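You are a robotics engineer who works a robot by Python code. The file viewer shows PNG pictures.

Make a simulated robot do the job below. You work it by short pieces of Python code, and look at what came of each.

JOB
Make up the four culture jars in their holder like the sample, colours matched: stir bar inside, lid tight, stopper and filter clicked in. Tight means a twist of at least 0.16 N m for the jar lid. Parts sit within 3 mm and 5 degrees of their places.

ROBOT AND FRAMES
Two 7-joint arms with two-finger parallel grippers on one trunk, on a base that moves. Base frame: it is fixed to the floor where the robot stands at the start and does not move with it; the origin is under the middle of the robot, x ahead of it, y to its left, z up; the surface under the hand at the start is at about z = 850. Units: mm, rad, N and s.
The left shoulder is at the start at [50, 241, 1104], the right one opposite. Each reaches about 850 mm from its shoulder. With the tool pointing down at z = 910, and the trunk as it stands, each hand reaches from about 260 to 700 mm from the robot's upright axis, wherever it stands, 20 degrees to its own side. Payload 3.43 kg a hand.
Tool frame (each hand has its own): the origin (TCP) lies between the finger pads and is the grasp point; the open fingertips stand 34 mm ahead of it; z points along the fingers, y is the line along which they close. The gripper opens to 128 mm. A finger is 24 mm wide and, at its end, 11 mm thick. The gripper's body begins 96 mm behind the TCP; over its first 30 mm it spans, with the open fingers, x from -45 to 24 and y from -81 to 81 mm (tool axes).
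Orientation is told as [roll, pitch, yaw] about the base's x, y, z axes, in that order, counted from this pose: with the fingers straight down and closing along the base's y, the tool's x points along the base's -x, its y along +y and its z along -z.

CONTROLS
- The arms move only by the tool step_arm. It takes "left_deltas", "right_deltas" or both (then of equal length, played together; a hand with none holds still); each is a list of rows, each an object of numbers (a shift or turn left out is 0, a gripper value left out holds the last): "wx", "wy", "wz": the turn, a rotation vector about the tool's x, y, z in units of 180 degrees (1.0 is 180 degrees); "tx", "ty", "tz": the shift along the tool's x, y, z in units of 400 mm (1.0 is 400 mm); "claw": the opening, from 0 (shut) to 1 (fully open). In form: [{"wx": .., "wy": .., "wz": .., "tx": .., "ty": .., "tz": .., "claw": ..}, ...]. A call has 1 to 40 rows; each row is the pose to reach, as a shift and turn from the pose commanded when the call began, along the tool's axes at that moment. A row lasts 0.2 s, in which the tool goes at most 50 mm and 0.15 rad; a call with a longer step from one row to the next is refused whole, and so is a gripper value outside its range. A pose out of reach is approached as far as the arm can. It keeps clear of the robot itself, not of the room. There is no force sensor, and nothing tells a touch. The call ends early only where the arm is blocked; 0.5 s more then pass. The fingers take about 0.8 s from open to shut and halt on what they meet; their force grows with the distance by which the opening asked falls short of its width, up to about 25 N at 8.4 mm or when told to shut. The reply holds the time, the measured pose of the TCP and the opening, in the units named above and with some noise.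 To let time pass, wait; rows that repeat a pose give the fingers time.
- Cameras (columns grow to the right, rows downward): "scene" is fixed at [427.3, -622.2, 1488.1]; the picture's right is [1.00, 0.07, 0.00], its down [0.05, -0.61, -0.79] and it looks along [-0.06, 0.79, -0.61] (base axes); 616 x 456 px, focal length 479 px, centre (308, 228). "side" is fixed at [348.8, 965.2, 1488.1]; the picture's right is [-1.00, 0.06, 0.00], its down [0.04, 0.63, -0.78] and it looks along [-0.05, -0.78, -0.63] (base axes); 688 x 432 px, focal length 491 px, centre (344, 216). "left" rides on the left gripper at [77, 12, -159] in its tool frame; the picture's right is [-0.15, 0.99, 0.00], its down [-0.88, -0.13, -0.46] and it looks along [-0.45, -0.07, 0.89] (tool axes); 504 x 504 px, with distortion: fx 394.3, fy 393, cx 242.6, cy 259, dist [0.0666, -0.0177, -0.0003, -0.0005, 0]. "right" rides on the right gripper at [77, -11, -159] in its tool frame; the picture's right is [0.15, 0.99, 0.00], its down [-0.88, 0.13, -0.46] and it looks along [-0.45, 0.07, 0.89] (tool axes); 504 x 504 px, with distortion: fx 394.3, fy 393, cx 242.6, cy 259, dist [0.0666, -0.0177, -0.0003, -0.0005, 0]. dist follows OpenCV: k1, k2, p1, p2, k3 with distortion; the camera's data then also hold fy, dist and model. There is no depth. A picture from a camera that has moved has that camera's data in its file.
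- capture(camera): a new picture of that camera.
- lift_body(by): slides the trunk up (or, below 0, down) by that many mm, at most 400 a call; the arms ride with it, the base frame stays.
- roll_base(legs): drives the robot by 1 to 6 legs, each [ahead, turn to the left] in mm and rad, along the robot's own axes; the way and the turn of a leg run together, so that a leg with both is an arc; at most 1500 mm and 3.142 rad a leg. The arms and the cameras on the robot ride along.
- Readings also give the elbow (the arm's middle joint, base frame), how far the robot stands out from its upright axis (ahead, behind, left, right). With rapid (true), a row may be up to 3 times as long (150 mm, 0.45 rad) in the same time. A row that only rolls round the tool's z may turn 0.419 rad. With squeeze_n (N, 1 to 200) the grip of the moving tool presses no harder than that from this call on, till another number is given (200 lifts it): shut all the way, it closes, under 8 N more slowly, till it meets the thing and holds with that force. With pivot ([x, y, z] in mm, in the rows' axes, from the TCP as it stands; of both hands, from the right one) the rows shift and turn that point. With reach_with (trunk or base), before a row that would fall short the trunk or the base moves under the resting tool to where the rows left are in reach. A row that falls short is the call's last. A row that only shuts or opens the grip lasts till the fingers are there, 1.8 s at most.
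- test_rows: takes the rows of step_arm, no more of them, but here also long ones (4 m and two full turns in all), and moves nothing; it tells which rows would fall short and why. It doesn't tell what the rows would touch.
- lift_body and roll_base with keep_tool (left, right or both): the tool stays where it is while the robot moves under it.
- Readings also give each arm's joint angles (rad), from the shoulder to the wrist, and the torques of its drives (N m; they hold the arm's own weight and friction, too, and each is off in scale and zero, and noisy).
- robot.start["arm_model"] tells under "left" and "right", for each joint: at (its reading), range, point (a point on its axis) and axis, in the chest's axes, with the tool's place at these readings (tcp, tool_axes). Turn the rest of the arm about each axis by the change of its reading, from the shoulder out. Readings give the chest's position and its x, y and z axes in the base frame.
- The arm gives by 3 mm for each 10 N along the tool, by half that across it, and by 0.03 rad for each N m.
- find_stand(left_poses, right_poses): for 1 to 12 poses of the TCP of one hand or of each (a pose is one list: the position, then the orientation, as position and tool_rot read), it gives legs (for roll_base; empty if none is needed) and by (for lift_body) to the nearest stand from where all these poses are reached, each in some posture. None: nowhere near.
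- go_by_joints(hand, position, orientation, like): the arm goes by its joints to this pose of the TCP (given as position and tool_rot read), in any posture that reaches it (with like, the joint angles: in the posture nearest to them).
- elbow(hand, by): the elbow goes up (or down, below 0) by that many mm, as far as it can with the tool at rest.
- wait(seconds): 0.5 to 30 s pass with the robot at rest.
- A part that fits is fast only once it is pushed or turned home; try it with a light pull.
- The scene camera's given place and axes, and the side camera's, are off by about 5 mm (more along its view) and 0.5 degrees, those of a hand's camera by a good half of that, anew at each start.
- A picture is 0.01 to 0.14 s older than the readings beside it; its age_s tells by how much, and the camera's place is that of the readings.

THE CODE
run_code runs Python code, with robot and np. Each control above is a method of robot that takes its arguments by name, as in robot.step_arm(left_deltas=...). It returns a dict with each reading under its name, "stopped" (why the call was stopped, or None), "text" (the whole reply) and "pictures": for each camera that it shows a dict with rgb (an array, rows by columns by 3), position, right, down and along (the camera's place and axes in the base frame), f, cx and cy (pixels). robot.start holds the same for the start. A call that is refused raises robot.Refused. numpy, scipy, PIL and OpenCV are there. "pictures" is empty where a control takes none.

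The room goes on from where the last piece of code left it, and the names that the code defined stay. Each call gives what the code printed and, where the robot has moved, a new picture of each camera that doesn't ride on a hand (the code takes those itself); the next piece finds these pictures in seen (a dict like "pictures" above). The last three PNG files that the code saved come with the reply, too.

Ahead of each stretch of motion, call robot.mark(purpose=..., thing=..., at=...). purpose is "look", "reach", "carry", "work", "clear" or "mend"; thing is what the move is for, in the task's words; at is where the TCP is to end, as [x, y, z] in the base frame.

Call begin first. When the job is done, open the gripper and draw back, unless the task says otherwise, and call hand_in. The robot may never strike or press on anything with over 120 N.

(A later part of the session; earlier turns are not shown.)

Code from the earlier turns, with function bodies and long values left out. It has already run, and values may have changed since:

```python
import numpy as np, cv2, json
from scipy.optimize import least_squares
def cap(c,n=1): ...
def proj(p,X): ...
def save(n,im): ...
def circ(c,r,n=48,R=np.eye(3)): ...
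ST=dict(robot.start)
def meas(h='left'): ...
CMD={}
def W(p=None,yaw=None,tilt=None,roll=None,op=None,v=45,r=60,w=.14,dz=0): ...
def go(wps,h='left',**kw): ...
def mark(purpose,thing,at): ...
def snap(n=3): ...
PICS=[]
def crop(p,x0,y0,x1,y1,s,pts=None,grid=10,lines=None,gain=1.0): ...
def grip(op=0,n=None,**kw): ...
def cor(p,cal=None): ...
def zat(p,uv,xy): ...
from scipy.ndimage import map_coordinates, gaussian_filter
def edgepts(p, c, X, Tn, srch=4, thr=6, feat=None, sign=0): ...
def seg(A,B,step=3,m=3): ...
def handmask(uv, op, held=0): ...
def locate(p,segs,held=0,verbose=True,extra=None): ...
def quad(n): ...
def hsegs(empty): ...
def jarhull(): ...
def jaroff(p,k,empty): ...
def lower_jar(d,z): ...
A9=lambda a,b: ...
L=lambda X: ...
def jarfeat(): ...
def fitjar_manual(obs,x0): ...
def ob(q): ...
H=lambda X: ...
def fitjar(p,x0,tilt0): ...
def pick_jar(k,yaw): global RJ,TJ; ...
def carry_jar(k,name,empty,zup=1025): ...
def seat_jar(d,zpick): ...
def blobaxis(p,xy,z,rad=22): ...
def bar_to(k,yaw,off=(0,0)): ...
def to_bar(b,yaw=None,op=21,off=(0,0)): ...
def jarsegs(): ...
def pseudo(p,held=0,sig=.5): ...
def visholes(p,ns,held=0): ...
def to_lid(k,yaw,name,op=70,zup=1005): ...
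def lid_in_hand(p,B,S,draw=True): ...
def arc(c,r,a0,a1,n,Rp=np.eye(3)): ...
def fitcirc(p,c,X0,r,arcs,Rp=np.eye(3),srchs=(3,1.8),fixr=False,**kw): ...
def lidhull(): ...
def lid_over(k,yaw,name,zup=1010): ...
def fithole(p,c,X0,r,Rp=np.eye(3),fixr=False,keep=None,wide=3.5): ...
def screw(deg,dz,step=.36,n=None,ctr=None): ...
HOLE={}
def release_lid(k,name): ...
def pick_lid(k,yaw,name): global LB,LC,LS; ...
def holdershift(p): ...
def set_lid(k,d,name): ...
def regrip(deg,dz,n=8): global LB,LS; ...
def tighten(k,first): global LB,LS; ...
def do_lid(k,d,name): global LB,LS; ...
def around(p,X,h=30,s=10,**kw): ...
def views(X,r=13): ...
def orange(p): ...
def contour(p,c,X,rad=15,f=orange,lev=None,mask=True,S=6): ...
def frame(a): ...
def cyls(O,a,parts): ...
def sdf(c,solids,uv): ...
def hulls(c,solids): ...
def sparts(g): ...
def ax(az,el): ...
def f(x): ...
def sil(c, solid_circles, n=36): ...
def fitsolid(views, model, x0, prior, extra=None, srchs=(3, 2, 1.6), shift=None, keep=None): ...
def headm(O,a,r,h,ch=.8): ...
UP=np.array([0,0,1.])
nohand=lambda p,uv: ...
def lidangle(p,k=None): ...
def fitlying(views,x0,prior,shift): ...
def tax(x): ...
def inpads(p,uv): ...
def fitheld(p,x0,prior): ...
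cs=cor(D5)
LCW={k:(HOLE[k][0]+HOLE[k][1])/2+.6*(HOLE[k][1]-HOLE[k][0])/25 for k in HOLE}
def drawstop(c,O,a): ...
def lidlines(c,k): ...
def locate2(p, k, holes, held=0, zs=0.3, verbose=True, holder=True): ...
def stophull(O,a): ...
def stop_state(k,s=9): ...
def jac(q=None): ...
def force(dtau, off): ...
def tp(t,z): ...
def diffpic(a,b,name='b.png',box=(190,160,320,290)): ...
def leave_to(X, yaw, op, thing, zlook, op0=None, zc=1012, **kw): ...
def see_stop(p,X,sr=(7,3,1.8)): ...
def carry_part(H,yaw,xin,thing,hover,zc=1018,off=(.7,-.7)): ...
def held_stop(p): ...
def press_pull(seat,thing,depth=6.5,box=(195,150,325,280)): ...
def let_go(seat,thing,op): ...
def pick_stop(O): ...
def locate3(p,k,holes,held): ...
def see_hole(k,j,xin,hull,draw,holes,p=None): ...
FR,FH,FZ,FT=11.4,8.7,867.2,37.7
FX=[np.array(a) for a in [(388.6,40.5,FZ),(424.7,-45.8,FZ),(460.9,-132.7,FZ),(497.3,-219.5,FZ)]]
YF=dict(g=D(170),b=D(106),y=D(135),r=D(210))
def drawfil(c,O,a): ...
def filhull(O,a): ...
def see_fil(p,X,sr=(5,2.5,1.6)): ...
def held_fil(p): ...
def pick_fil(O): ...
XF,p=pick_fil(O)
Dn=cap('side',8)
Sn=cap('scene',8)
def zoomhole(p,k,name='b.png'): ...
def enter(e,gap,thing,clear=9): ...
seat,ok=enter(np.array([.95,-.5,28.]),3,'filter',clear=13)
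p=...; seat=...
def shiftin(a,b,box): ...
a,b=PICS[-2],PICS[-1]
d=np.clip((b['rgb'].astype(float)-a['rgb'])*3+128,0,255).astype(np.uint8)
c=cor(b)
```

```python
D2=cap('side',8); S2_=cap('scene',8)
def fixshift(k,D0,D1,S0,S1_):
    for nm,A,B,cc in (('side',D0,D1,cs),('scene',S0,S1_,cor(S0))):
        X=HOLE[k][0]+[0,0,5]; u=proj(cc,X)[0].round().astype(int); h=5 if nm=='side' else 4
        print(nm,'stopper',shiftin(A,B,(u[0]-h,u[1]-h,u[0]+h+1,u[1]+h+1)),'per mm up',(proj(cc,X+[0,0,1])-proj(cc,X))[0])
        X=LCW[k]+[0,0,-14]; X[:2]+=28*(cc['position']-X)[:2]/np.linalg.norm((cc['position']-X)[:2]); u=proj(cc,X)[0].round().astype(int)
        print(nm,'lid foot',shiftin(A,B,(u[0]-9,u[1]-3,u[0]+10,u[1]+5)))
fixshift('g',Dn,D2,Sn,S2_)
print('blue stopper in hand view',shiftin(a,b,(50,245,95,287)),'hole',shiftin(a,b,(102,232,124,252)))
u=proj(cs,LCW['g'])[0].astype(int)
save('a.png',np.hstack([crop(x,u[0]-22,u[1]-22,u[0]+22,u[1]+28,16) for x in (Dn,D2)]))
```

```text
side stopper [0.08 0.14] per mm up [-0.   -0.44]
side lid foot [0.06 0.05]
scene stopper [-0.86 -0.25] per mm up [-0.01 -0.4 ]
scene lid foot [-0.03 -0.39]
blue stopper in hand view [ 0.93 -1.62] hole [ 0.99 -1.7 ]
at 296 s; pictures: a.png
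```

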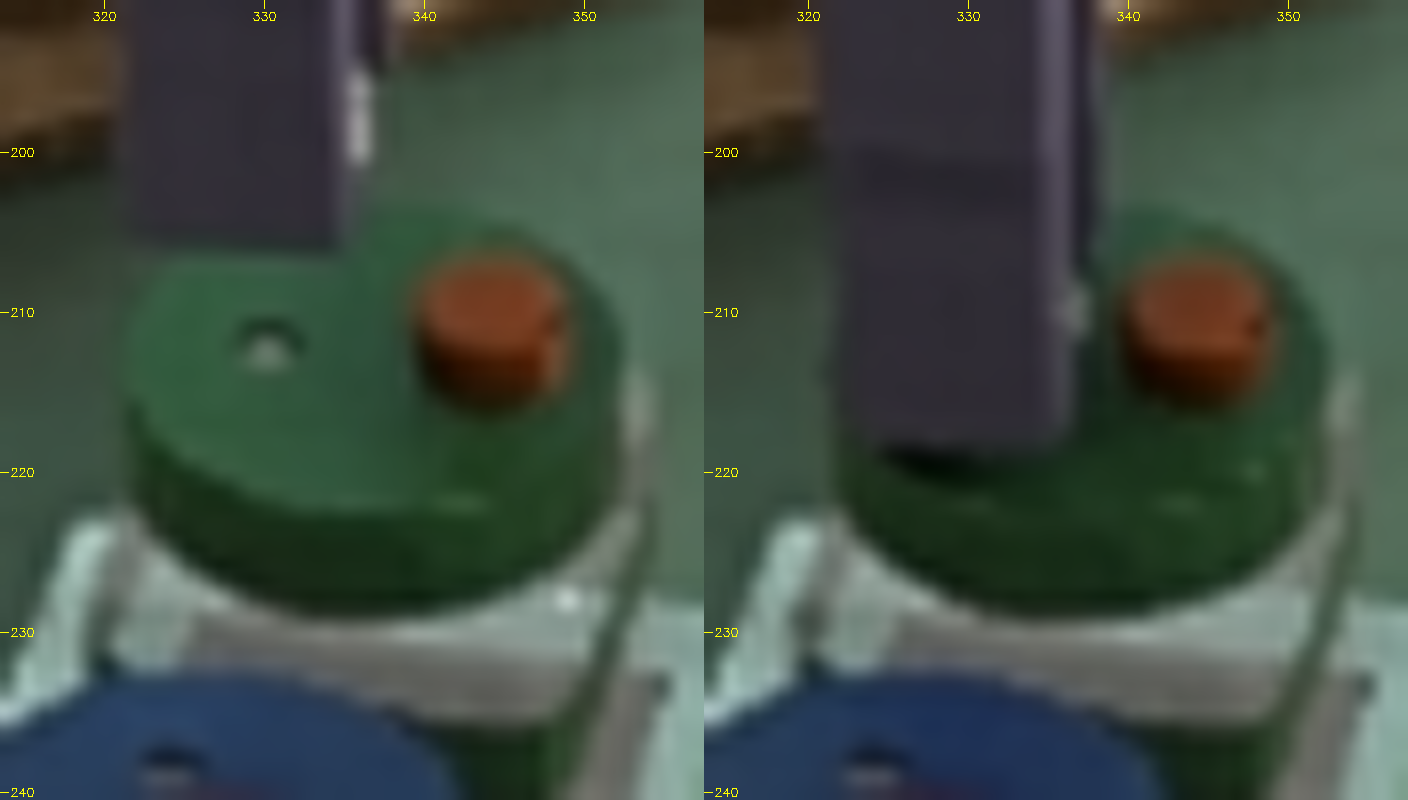

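```python
mark('work','filter',CMD['left'][:3]+[0,0,2.2])
go([W(dz=2.2,v=3)])
pc=snap(3); diffpic(b,pc,box=(175,170,305,300))
for n,bx in dict(stopper=(228,256,262,290),filt=(226,205,256,254),lidedge=(222,184,262,201),band=(200,174,280,186),blue=(50,245,95,287)).items(): print(n,shiftin(b,pc,bx))
fixshift('g',Dn,cap('side',8),Sn,cap('scene',8))
```

```text
2 every row is in reach
t 296.4 pos [330.5 286.5 986.5] err [0.19 0.08 0.7 ] roterr [-0.0051, -0.0001, 0.0019] open 21.3 stopped None
  q [1.285, 1.642, -1.211, 2.028, -1.515, 1.625, 0.215] tau [5.66, 2.47, 7.41, 0.42, -0.19, 0.16, 0.02] elbow [47.1, 384.9, 1200.6] chest [-0.4, -168.4, 1196.1]
stopper [0.17 0.04]
filt [-0.02  0.  ]
lidedge [0.08 0.03]
band [ 0.38 -0.03]
blue [ 2.13 -1.89]
side stopper [-0.04 -1.13] per mm up [-0.   -0.44]
side lid foot [ 0.15 -0.91]
scene stopper [-0.76 -1.14] per mm up [-0.01 -0.4 ]
scene lid foot [ 0.01 -1.24]
at 296 s; pictures: scene, side, b.png
```

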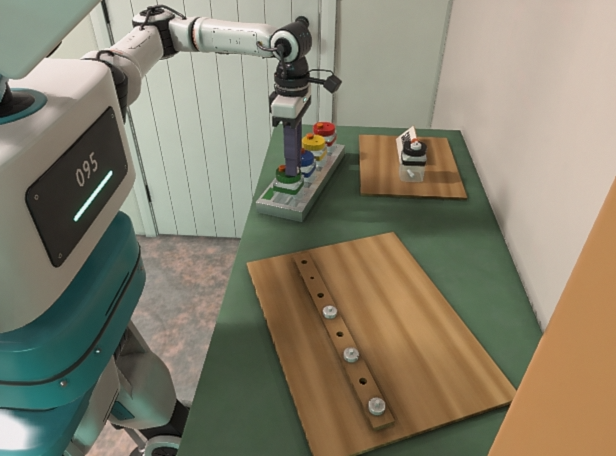

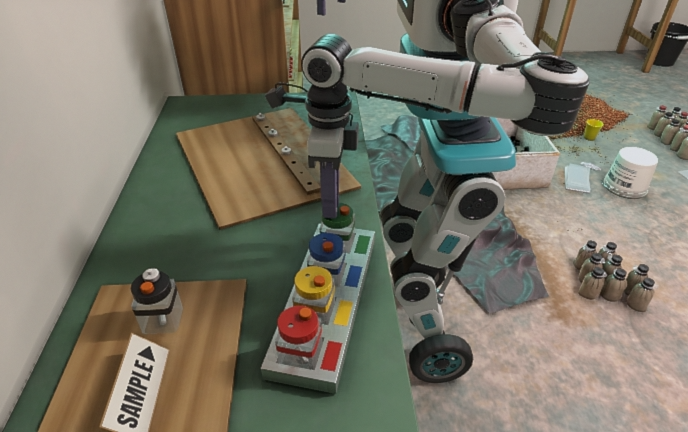

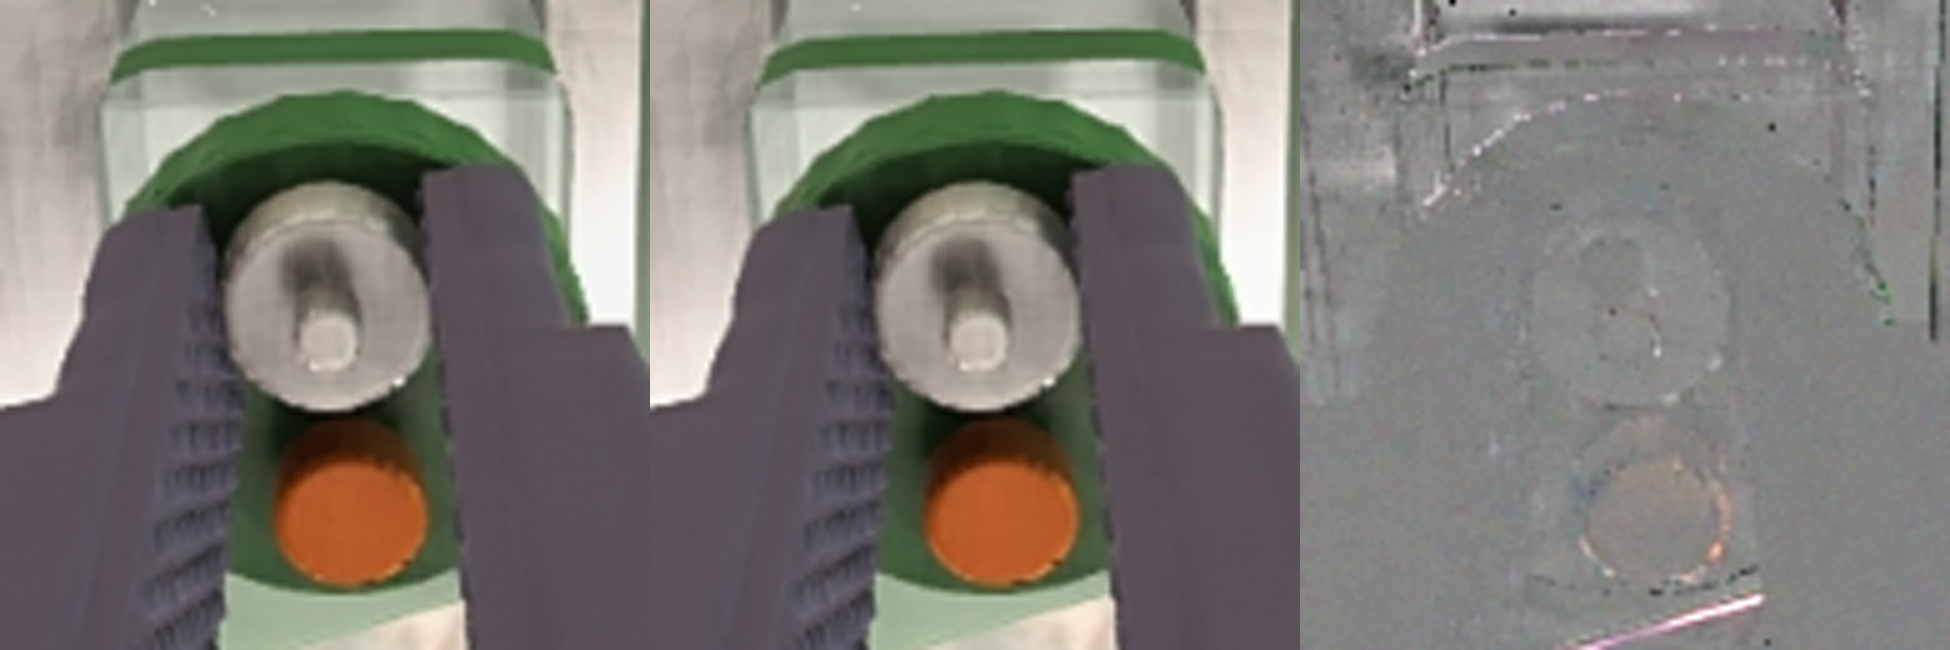

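```python
seat[2]=982.3
let_go(seat,'filter',34)
leave_to(FX[1]-[.4,0,0],YF['b'],38,'filter',930,zc=1018)
p=snap(4); save('b.png',p['rgb'])
O=see_fil(p,FX[1])
Dn=cap('side',8); Sn=cap('scene',8)
u=proj(cs,LCW['g'])[0].astype(int)
save('c.png',np.hstack([crop(Dn,u[0]-22,u[1]-24,u[0]+22,u[1]+22,16),crop(Dn,u[0]-22,u[1]-24,u[0]+22,u[1]+22,16,lines=drawfil(cs,HOLE['g'][1],UP)+drawstop(cs,HOLE['g'][0],UP)[:2])]))
```

```text
3 every row is in reach
13 every row is in reach
t 301.0 pos [422.9 -46.  930.7] err [-1.4 -0.2  0.7] roterr [-0.0011, 0.0038, 0.002] open 37.5 stopped None
  q [1.347, 0.593, -1.4, 1.861, -1.73, 1.667, -0.052] tau [12.31, 0.06, 7.22, 1.74, -0.05, -0.01, -0.02] elbow [307.6, 230.4, 1140.7] chest [0.1, -169.1, 1197.5]
filter [423.62 -45.55 867.2 ] res 0.07517329525458849 38 tool-cmd [-0.96 -0.04  1.02]
at 301 s; pictures: scene, side, b.png, a.png, c.png
```

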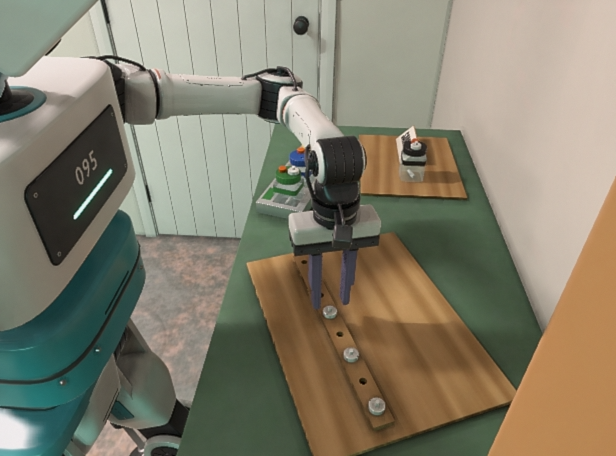

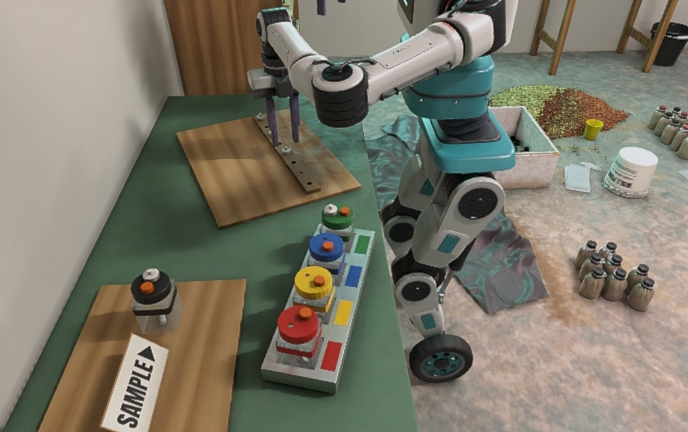

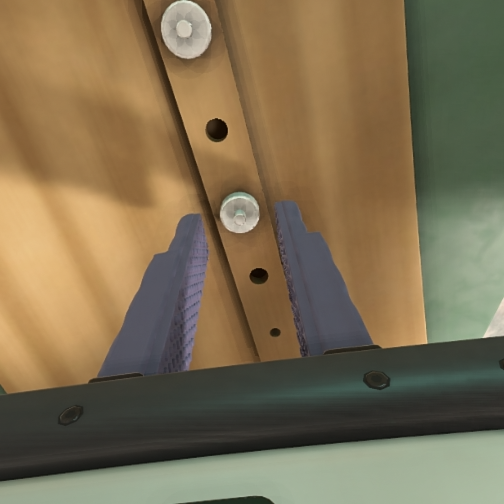

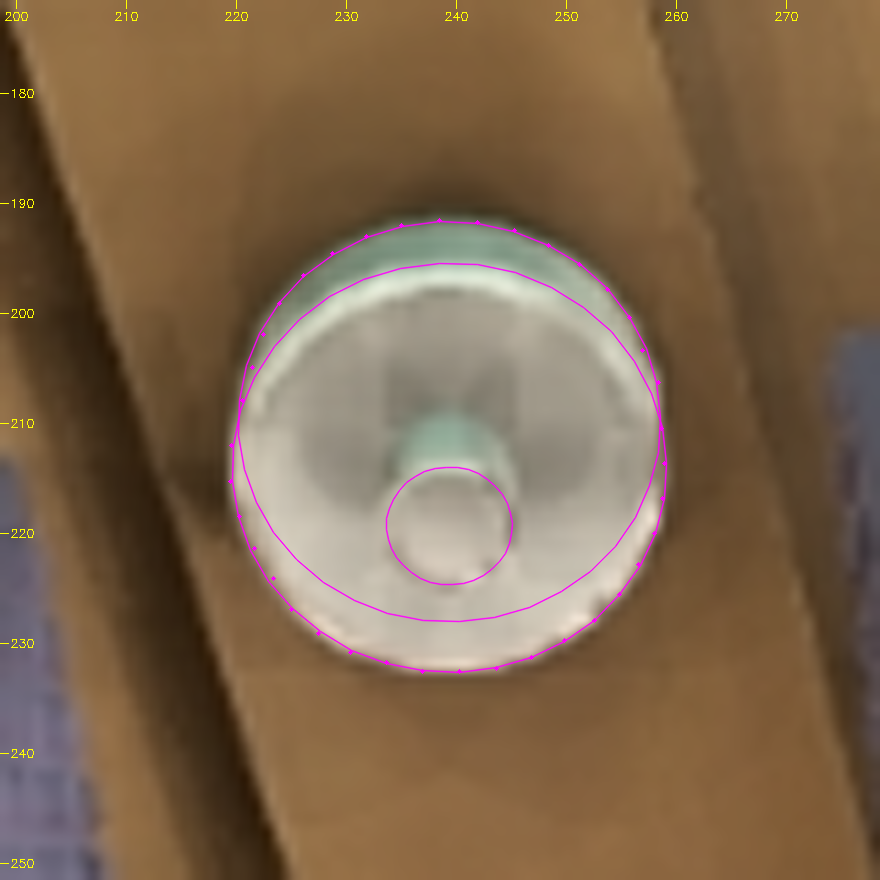

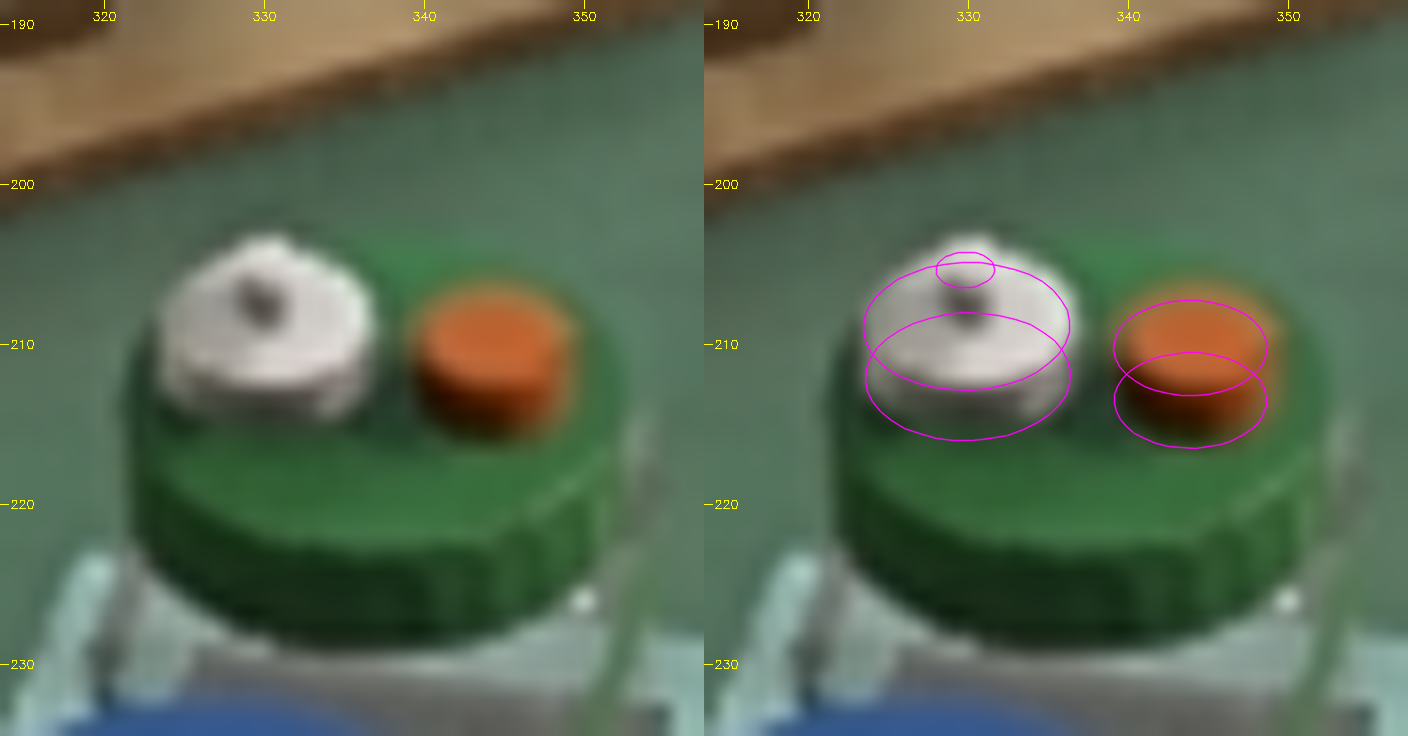

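```python
XF,p=pick_fil(O)
carry_part(HOLE['b'][1],YF['b'],XF,'filter',33,zc=1028,off=(-.3,-.6))
p=snap(4); X2=held_fil(p)
e,p=see_hole('b',1,XF,filhull(XF[:3],tax(XF)),drawfil,[1],p); zoomhole(p,'b')
```

```text
5 every row is in reach
t 303.0 pos [424.6 -46.4 906.3] err [ 0.01 -0.9   1.4 ] roterr [-0.0011, 0.0038, -0.0] open 21.0 stopped None
  q [1.306, 0.592, -1.428, 1.845, -1.777, 1.625, -0.065] tau [12.61, -0.01, 7.43, 1.64, 0.0, 0.01, -0.06] elbow [305.8, 228.2, 1131.5] chest [0.1, -169.1, 1197.5]
in hand [-0.14 -0.06] 0.05983195992679496 23
14 every row is in reach
t 306.3 pos [ 345.   356.7 1014.2] err [1.36 0.94 0.2 ] roterr [-0.0011, 0.0038, -0.0] open 21.0 stopped None
  q [1.333, 1.623, -1.168, 1.778, -1.522, 1.735, -1.136] tau [5.25, 3.33, 7.39, 0.05, 0.03, -0.07, -0.1] elbow [48.2, 384.2, 1203.9] chest [-0.3, -168.9, 1194.3]
in hand [-0.15 -0.08] 0.12979871943605167 22
locate3 n 40 res 0.518178615980344
O-hole [ 0.74 -0.11 33.  ] tool-cmd [1.2  0.49 0.  ]
at 306 s; pictures: scene, side, a.png, b.png
```

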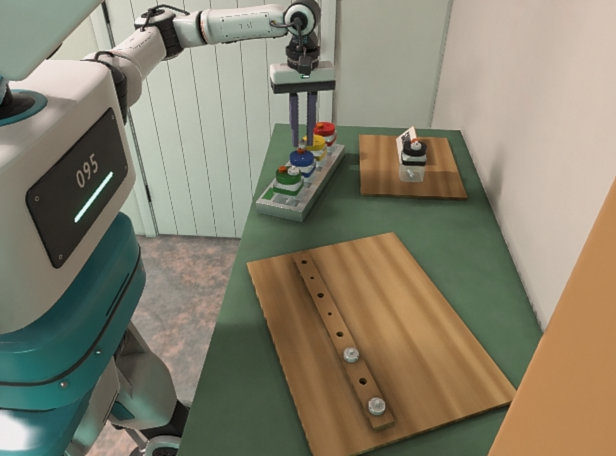

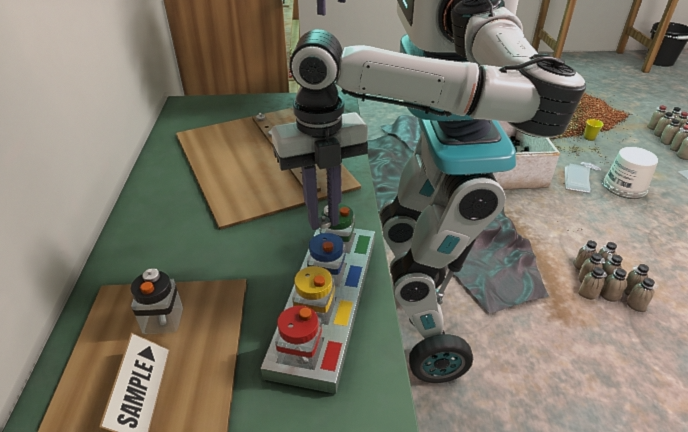

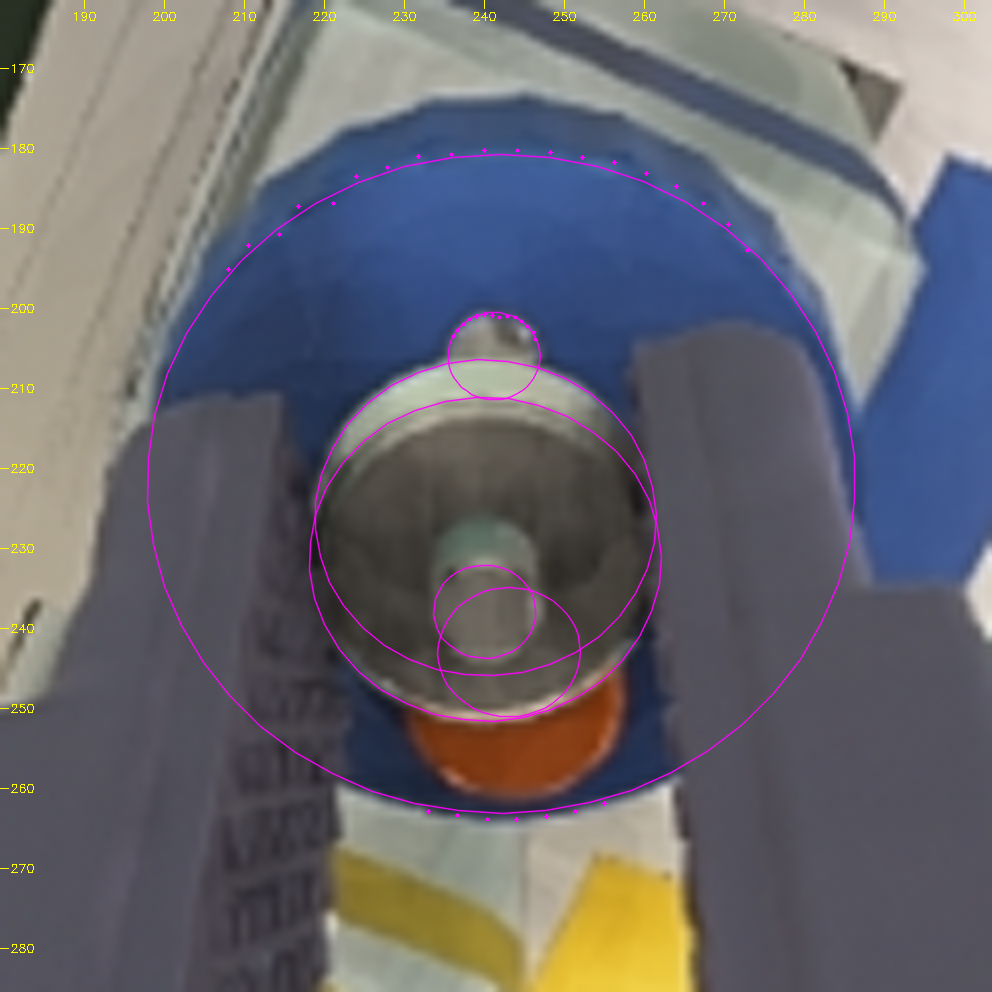

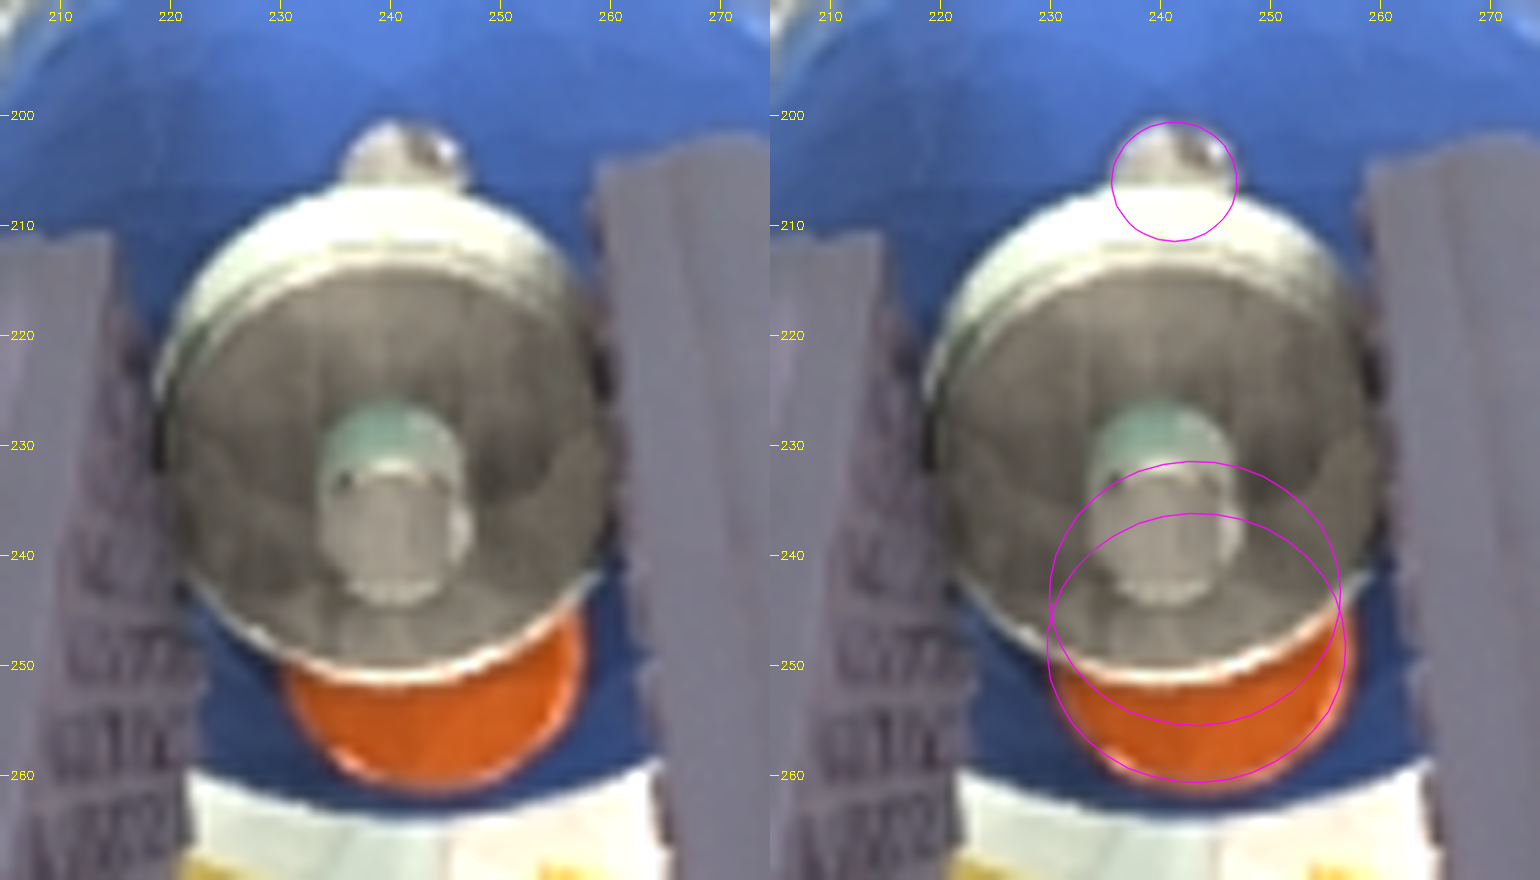

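```python
def press_pull(seat,thing,depth=6.5,up=4.3,box=(175,170,305,300)):
    t0=np.array(ST['left_joint torques'])
    mark('work',thing,seat)
    go([W(seat-[0,0,depth],v=2.6)],quiet=True)
    zs=meas()[0][2]
    print('press: give',zs-CMD['left'][2],'z-seat',zs-seat[2],'force',force(np.array(ST['left_joint torques'])-t0,np.array([0,0,-34.]))[0])
    pb=snap(3)
    go([W(seat+[0,0,up],v=3.2)],quiet=True)
    print('pull: z-seat',meas()[0][2]-seat[2],'force',force(np.array(ST['left_joint torques'])-t0,np.array([0,0,-34.]))[0])
    pc=snap(3); diffpic(pb,pc,box=box)
    for n,bx in dict(stopper=(228,256,262,290),filt=(226,205,256,254),lidedge=(222,184,262,201)).items(): print(n,shiftin(pb,pc,bx))
    return seat+[0,0,1.2]
Dn=cap('side',8); Sn=cap('scene',8)
seat,ok=enter(np.array([.68,.1,33.]),3,'filter',clear=13)
if ok: 
    seat=press_pull(seat,'filter'); fixshift('b',Dn,cap('side',8),Sn,cap('scene',8))
else:
    e,p=see_hole('b',1,XF,filhull(XF[:3],tax(XF)),drawfil,[])
```

```text
9 every row is in reach
give -0.20003655719676772 before 0.19996344280332323 force [ 1.74 -0.01 -1.17]
6 every row is in reach
press: give 9.399963442803255 z-seat 2.899963442803255 force [-0.04 -0.33 16.63]
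6 every row is in reach
pull: z-seat 3.899963442803255 force [-1.57  0.22  0.4 ]
stopper [-0.27 -0.14]
filt [-0.18  0.03]
lidedge [-0.34 -0.16]
side stopper [ 0.61 -0.38] per mm up [-0.01 -0.46]
side lid foot [ 0.12 -0.71]
scene stopper [ 0.29 -1.69] per mm up [-0.   -0.38]
scene lid foot [-0.04 -0.41]
at 311 s; pictures: scene, side, b.png
```

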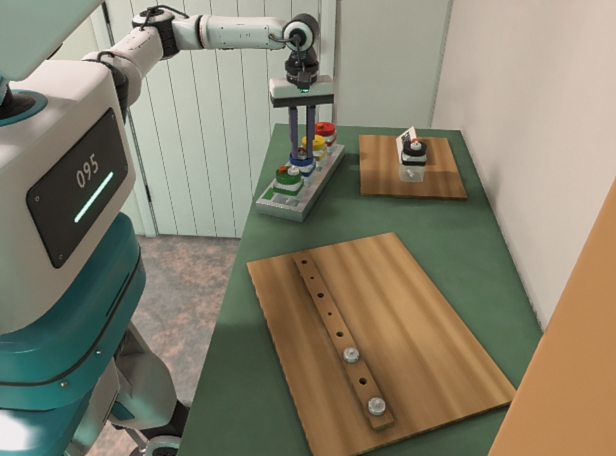

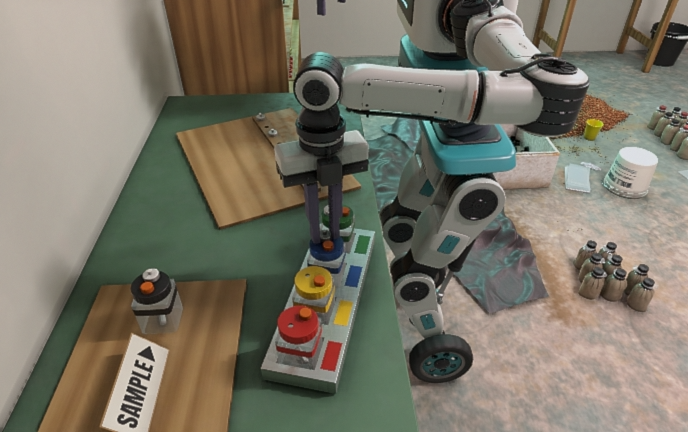

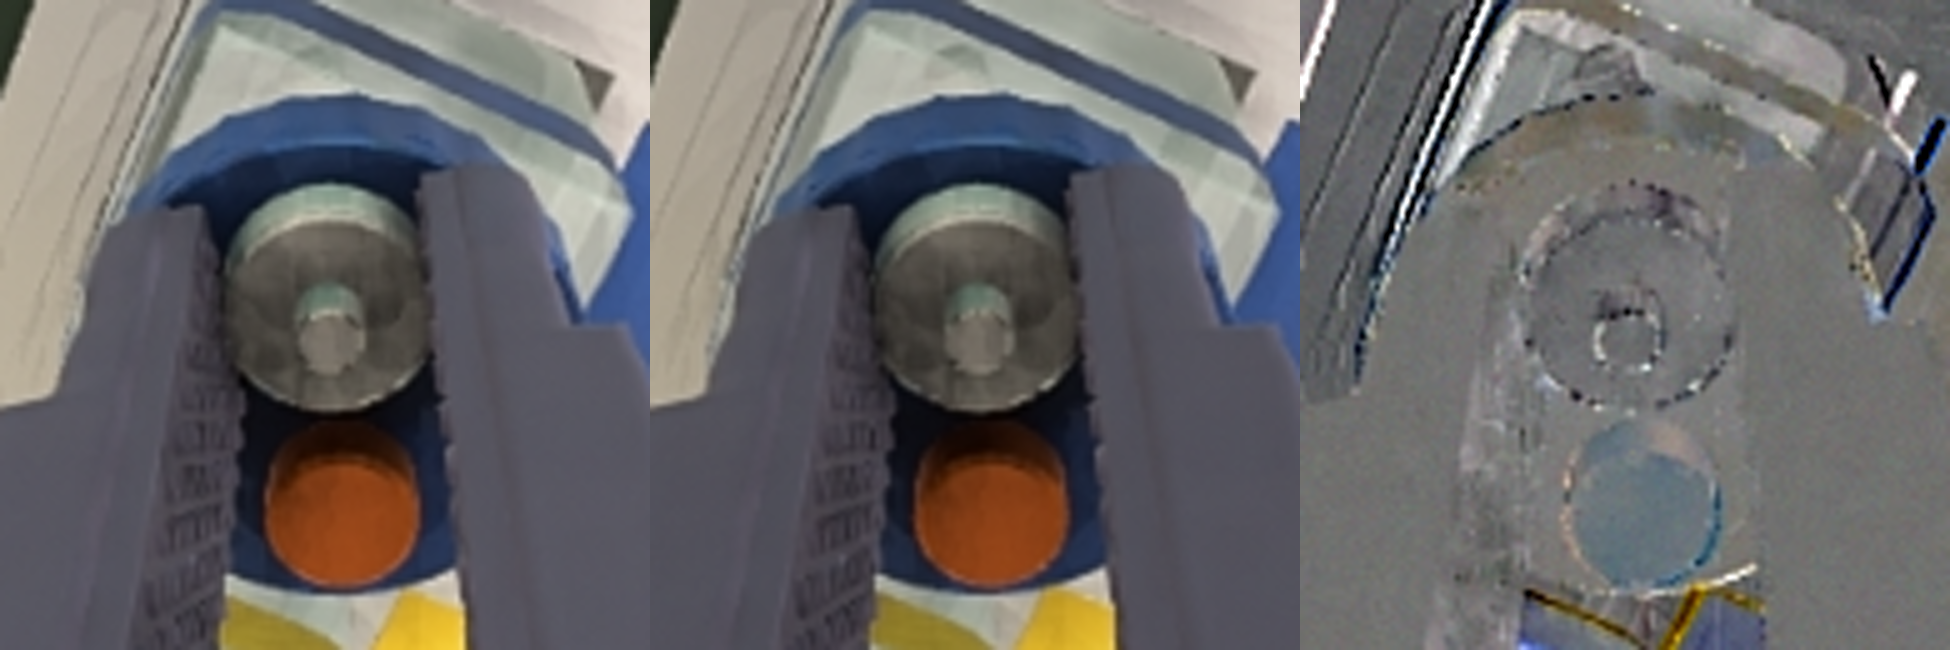

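```python
seat[2]=982.7
let_go(seat,'filter',34)
leave_to(FX[2]-[.4,0,0],YF['y'],38,'filter',930,zc=1020)
p=snap(4); save('b.png',p['rgb'])
O=see_fil(p,FX[2])
```

```text
2 every row is in reach
17 every row is in reach
t 315.9 pos [ 459.2 -132.2  932.4] err [-1.3  0.5  2.4] roterr [-0.0035, -0.0007, 0.0008] open 37.8 stopped None
  q [1.414, 0.3, -1.449, 1.567, -1.721, 1.641, 0.463] tau [13.68, -0.04, 7.25, 1.44, -0.17, -0.06, -0.05] elbow [347.5, 146.7, 1148.7] chest [-1.7, -169.5, 1192.6]
filter [ 459.28 -131.78  867.2 ] res 0.09814727275453447 36 tool-cmd [-1.29  0.82  2.21]
at 316 s; pictures: scene, side, b.png, a.png
```

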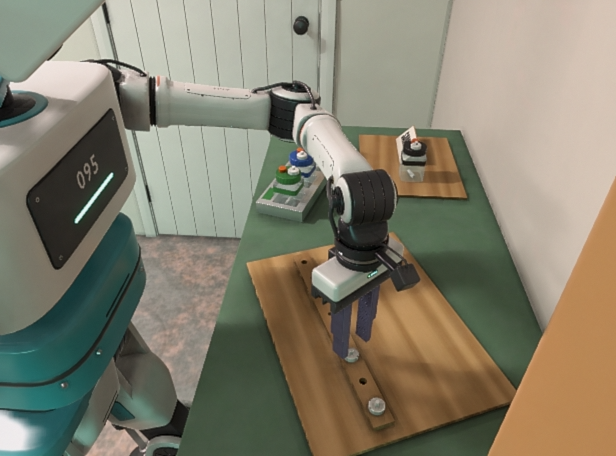

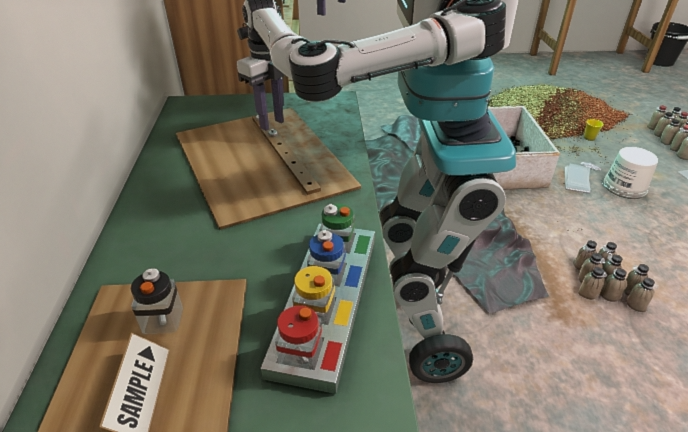

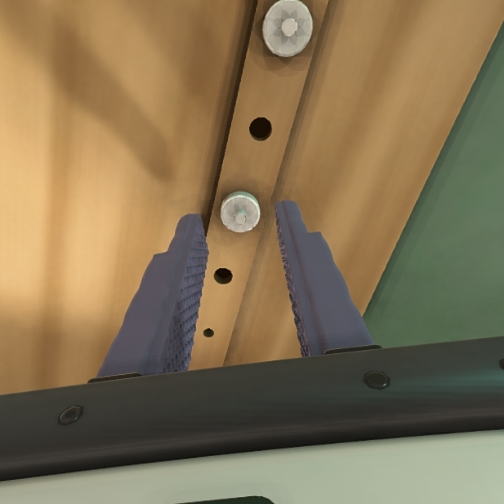

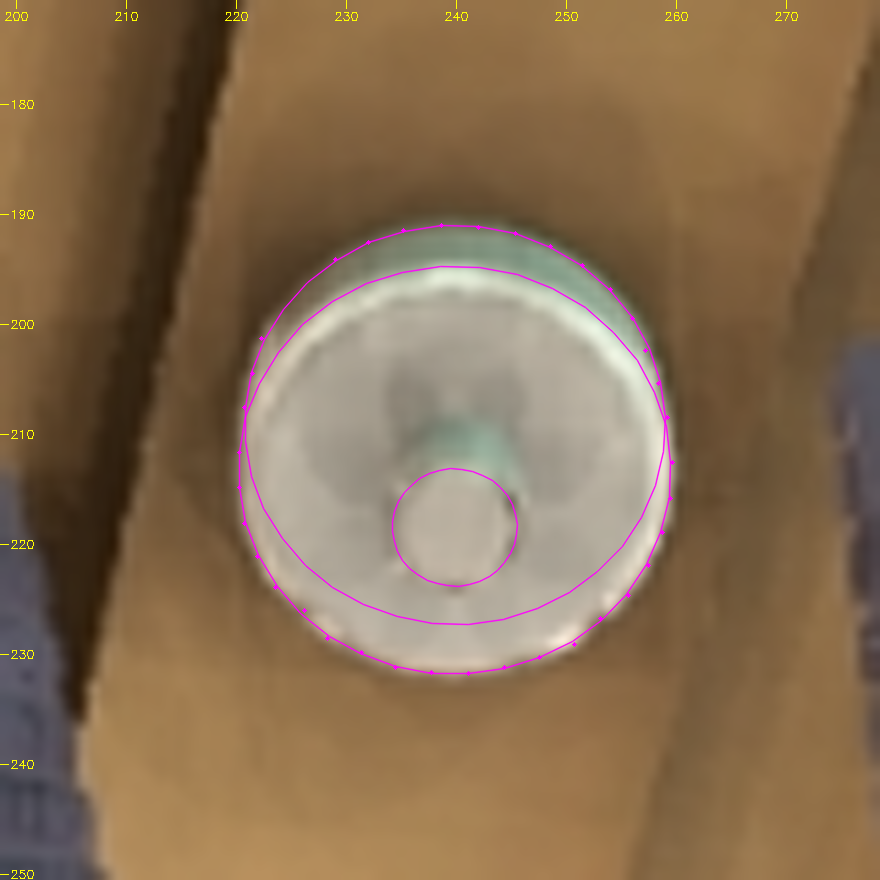

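```python
def pick_fil(O):
    tgt=np.array([O[0],O[1],FZ+FT-1]); mark('reach','filter',tgt)
    go([W(tgt,op=30,v=10)],quiet=True)
    grip(0,n=25)
    p=snap(3); x=held_fil(p)
    assert 20<ST['left_opening']<23.5
    return x,p
XF,p=pick_fil(O)
carry_part(HOLE['y'][1],YF['y'],XF,'filter',33,zc=1028,off=(-.5,-.7))
p=snap(4); X2=held_fil(p)
e,p=see_hole('y',1,XF,filhull(XF[:3],tax(XF)),drawfil,[1],p); zoomhole(p,'y')
```

```text
5 every row is in reach
t 318.0 pos [ 459.9 -131.5  905.2] err [-0.67  1.1   1.3 ] roterr [-0.0035, -0.0007, 0.0008] open 21.4 stopped None
  q [1.374, 0.298, -1.477, 1.555, -1.758, 1.599, 0.454] tau [13.75, -0.61, 7.16, 1.36, 0.0, 0.04, -0.04] elbow [343.1, 148.5, 1134.3] chest [-1.7, -169.5, 1192.6]
in hand [0.29 0.  ] 0.10030871751889099 24
18 every row is in reach
t 322.0 pos [ 372.7  439.3 1013.5] err [ 0.91  1.09 -0.5 ] roterr [-0.0028, -0.0, 0.0008] open 21.4 stopped None
  q [1.377, 1.517, -1.182, 1.396, -1.611, 1.763, -0.916] tau [6.87, 3.08, 7.11, 1.01, 0.02, -0.06, 0.01] elbow [83.0, 379.8, 1191.3] chest [-1.7, -169.5, 1192.6]
in hand [0.53 0.17] 0.3615251777844726 23
locate3 n 41 res 0.2564709751329484
O-hole [ 0.   -0.41 33.  ] tool-cmd [0.53 0.44 0.  ]
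at 322 s; pictures: scene, side, a.png, b.png
```

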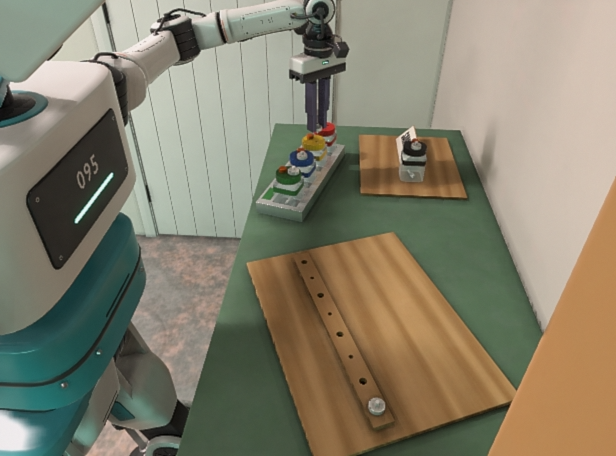

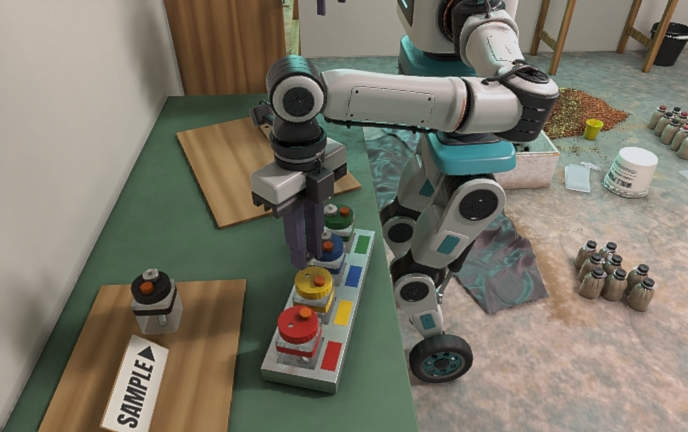

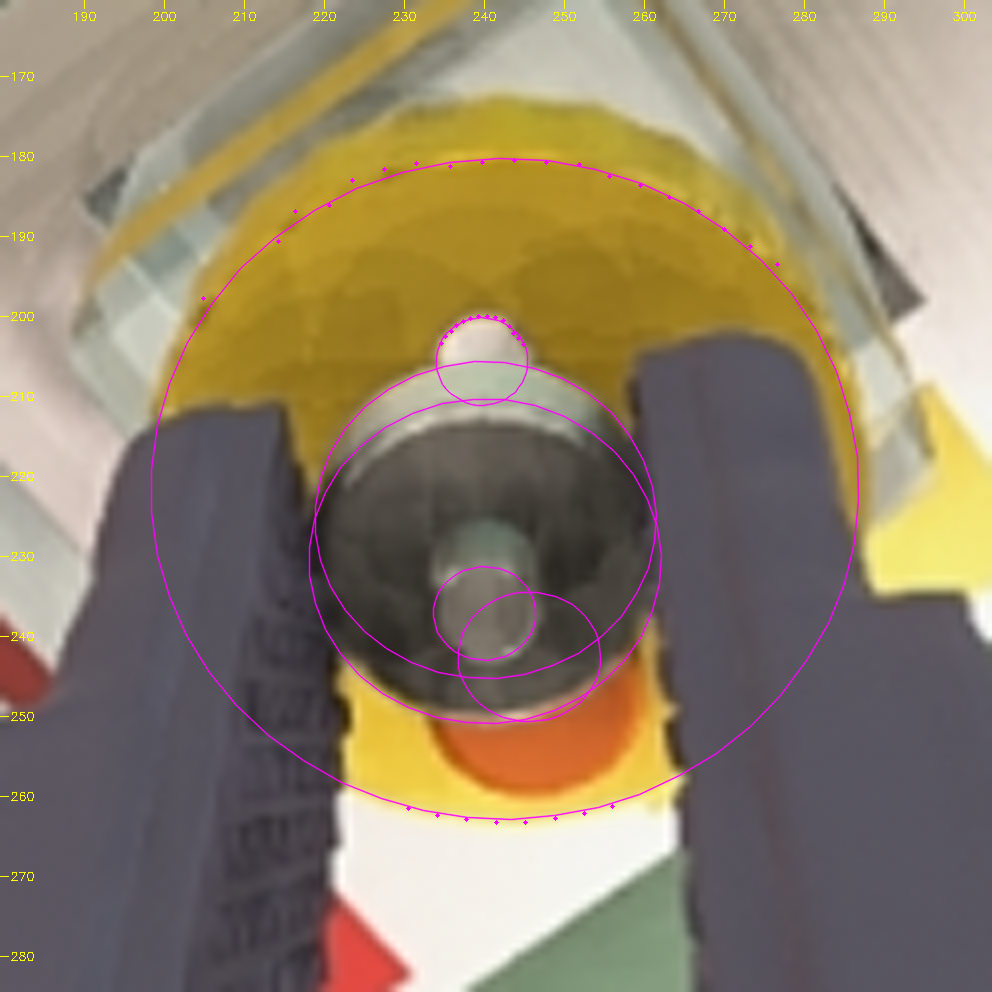

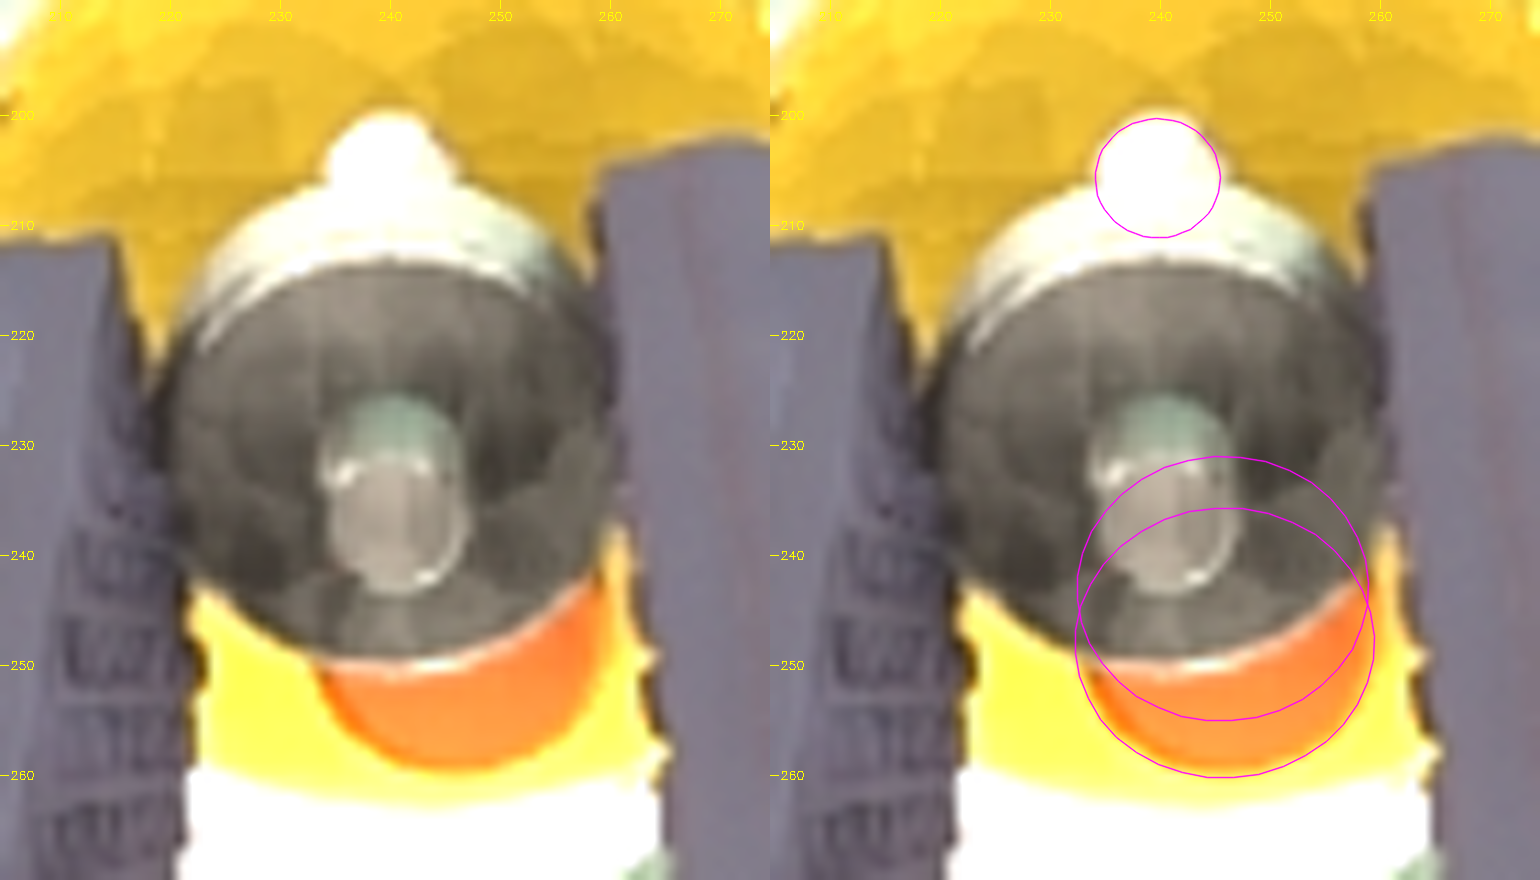

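```python
Dn=cap('side',8); Sn=cap('scene',8)
seat,ok=enter(np.array([-.05,-.3,33.]),3,'filter',clear=13)
if ok: 
    seat=press_pull(seat,'filter',depth=6,up=4.6); fixshift('y',Dn,cap('side',8),Sn,cap('scene',8))
else:
    e,p=see_hole('y',1,XF,filhull(XF[:3],tax(XF)),drawfil,[])
```

```text
9 every row is in reach
give 0.8000207339151757 before -0.49997926608477883 force [ 1.04 -0.59 -0.77]
6 every row is in reach
press: give 6.800020733915176 z-seat 0.8000207339151757 force [-0.52  0.9  16.52]
6 every row is in reach
pull: z-seat 4.400020733915198 force [-1.21 -0.3  -0.28]
stopper [ 0.15 -0.09]
filt [0.05 0.02]
lidedge [-0.14 -0.07]
side stopper [-0.39 -0.83] per mm up [-0.02 -0.46]
side lid foot [-0.04 -0.88]
scene stopper [-0.91  6.38] per mm up [ 0.   -0.37]
scene lid foot [-0.53 -0.66]
at 327 s; pictures: scene, side, b.png
```

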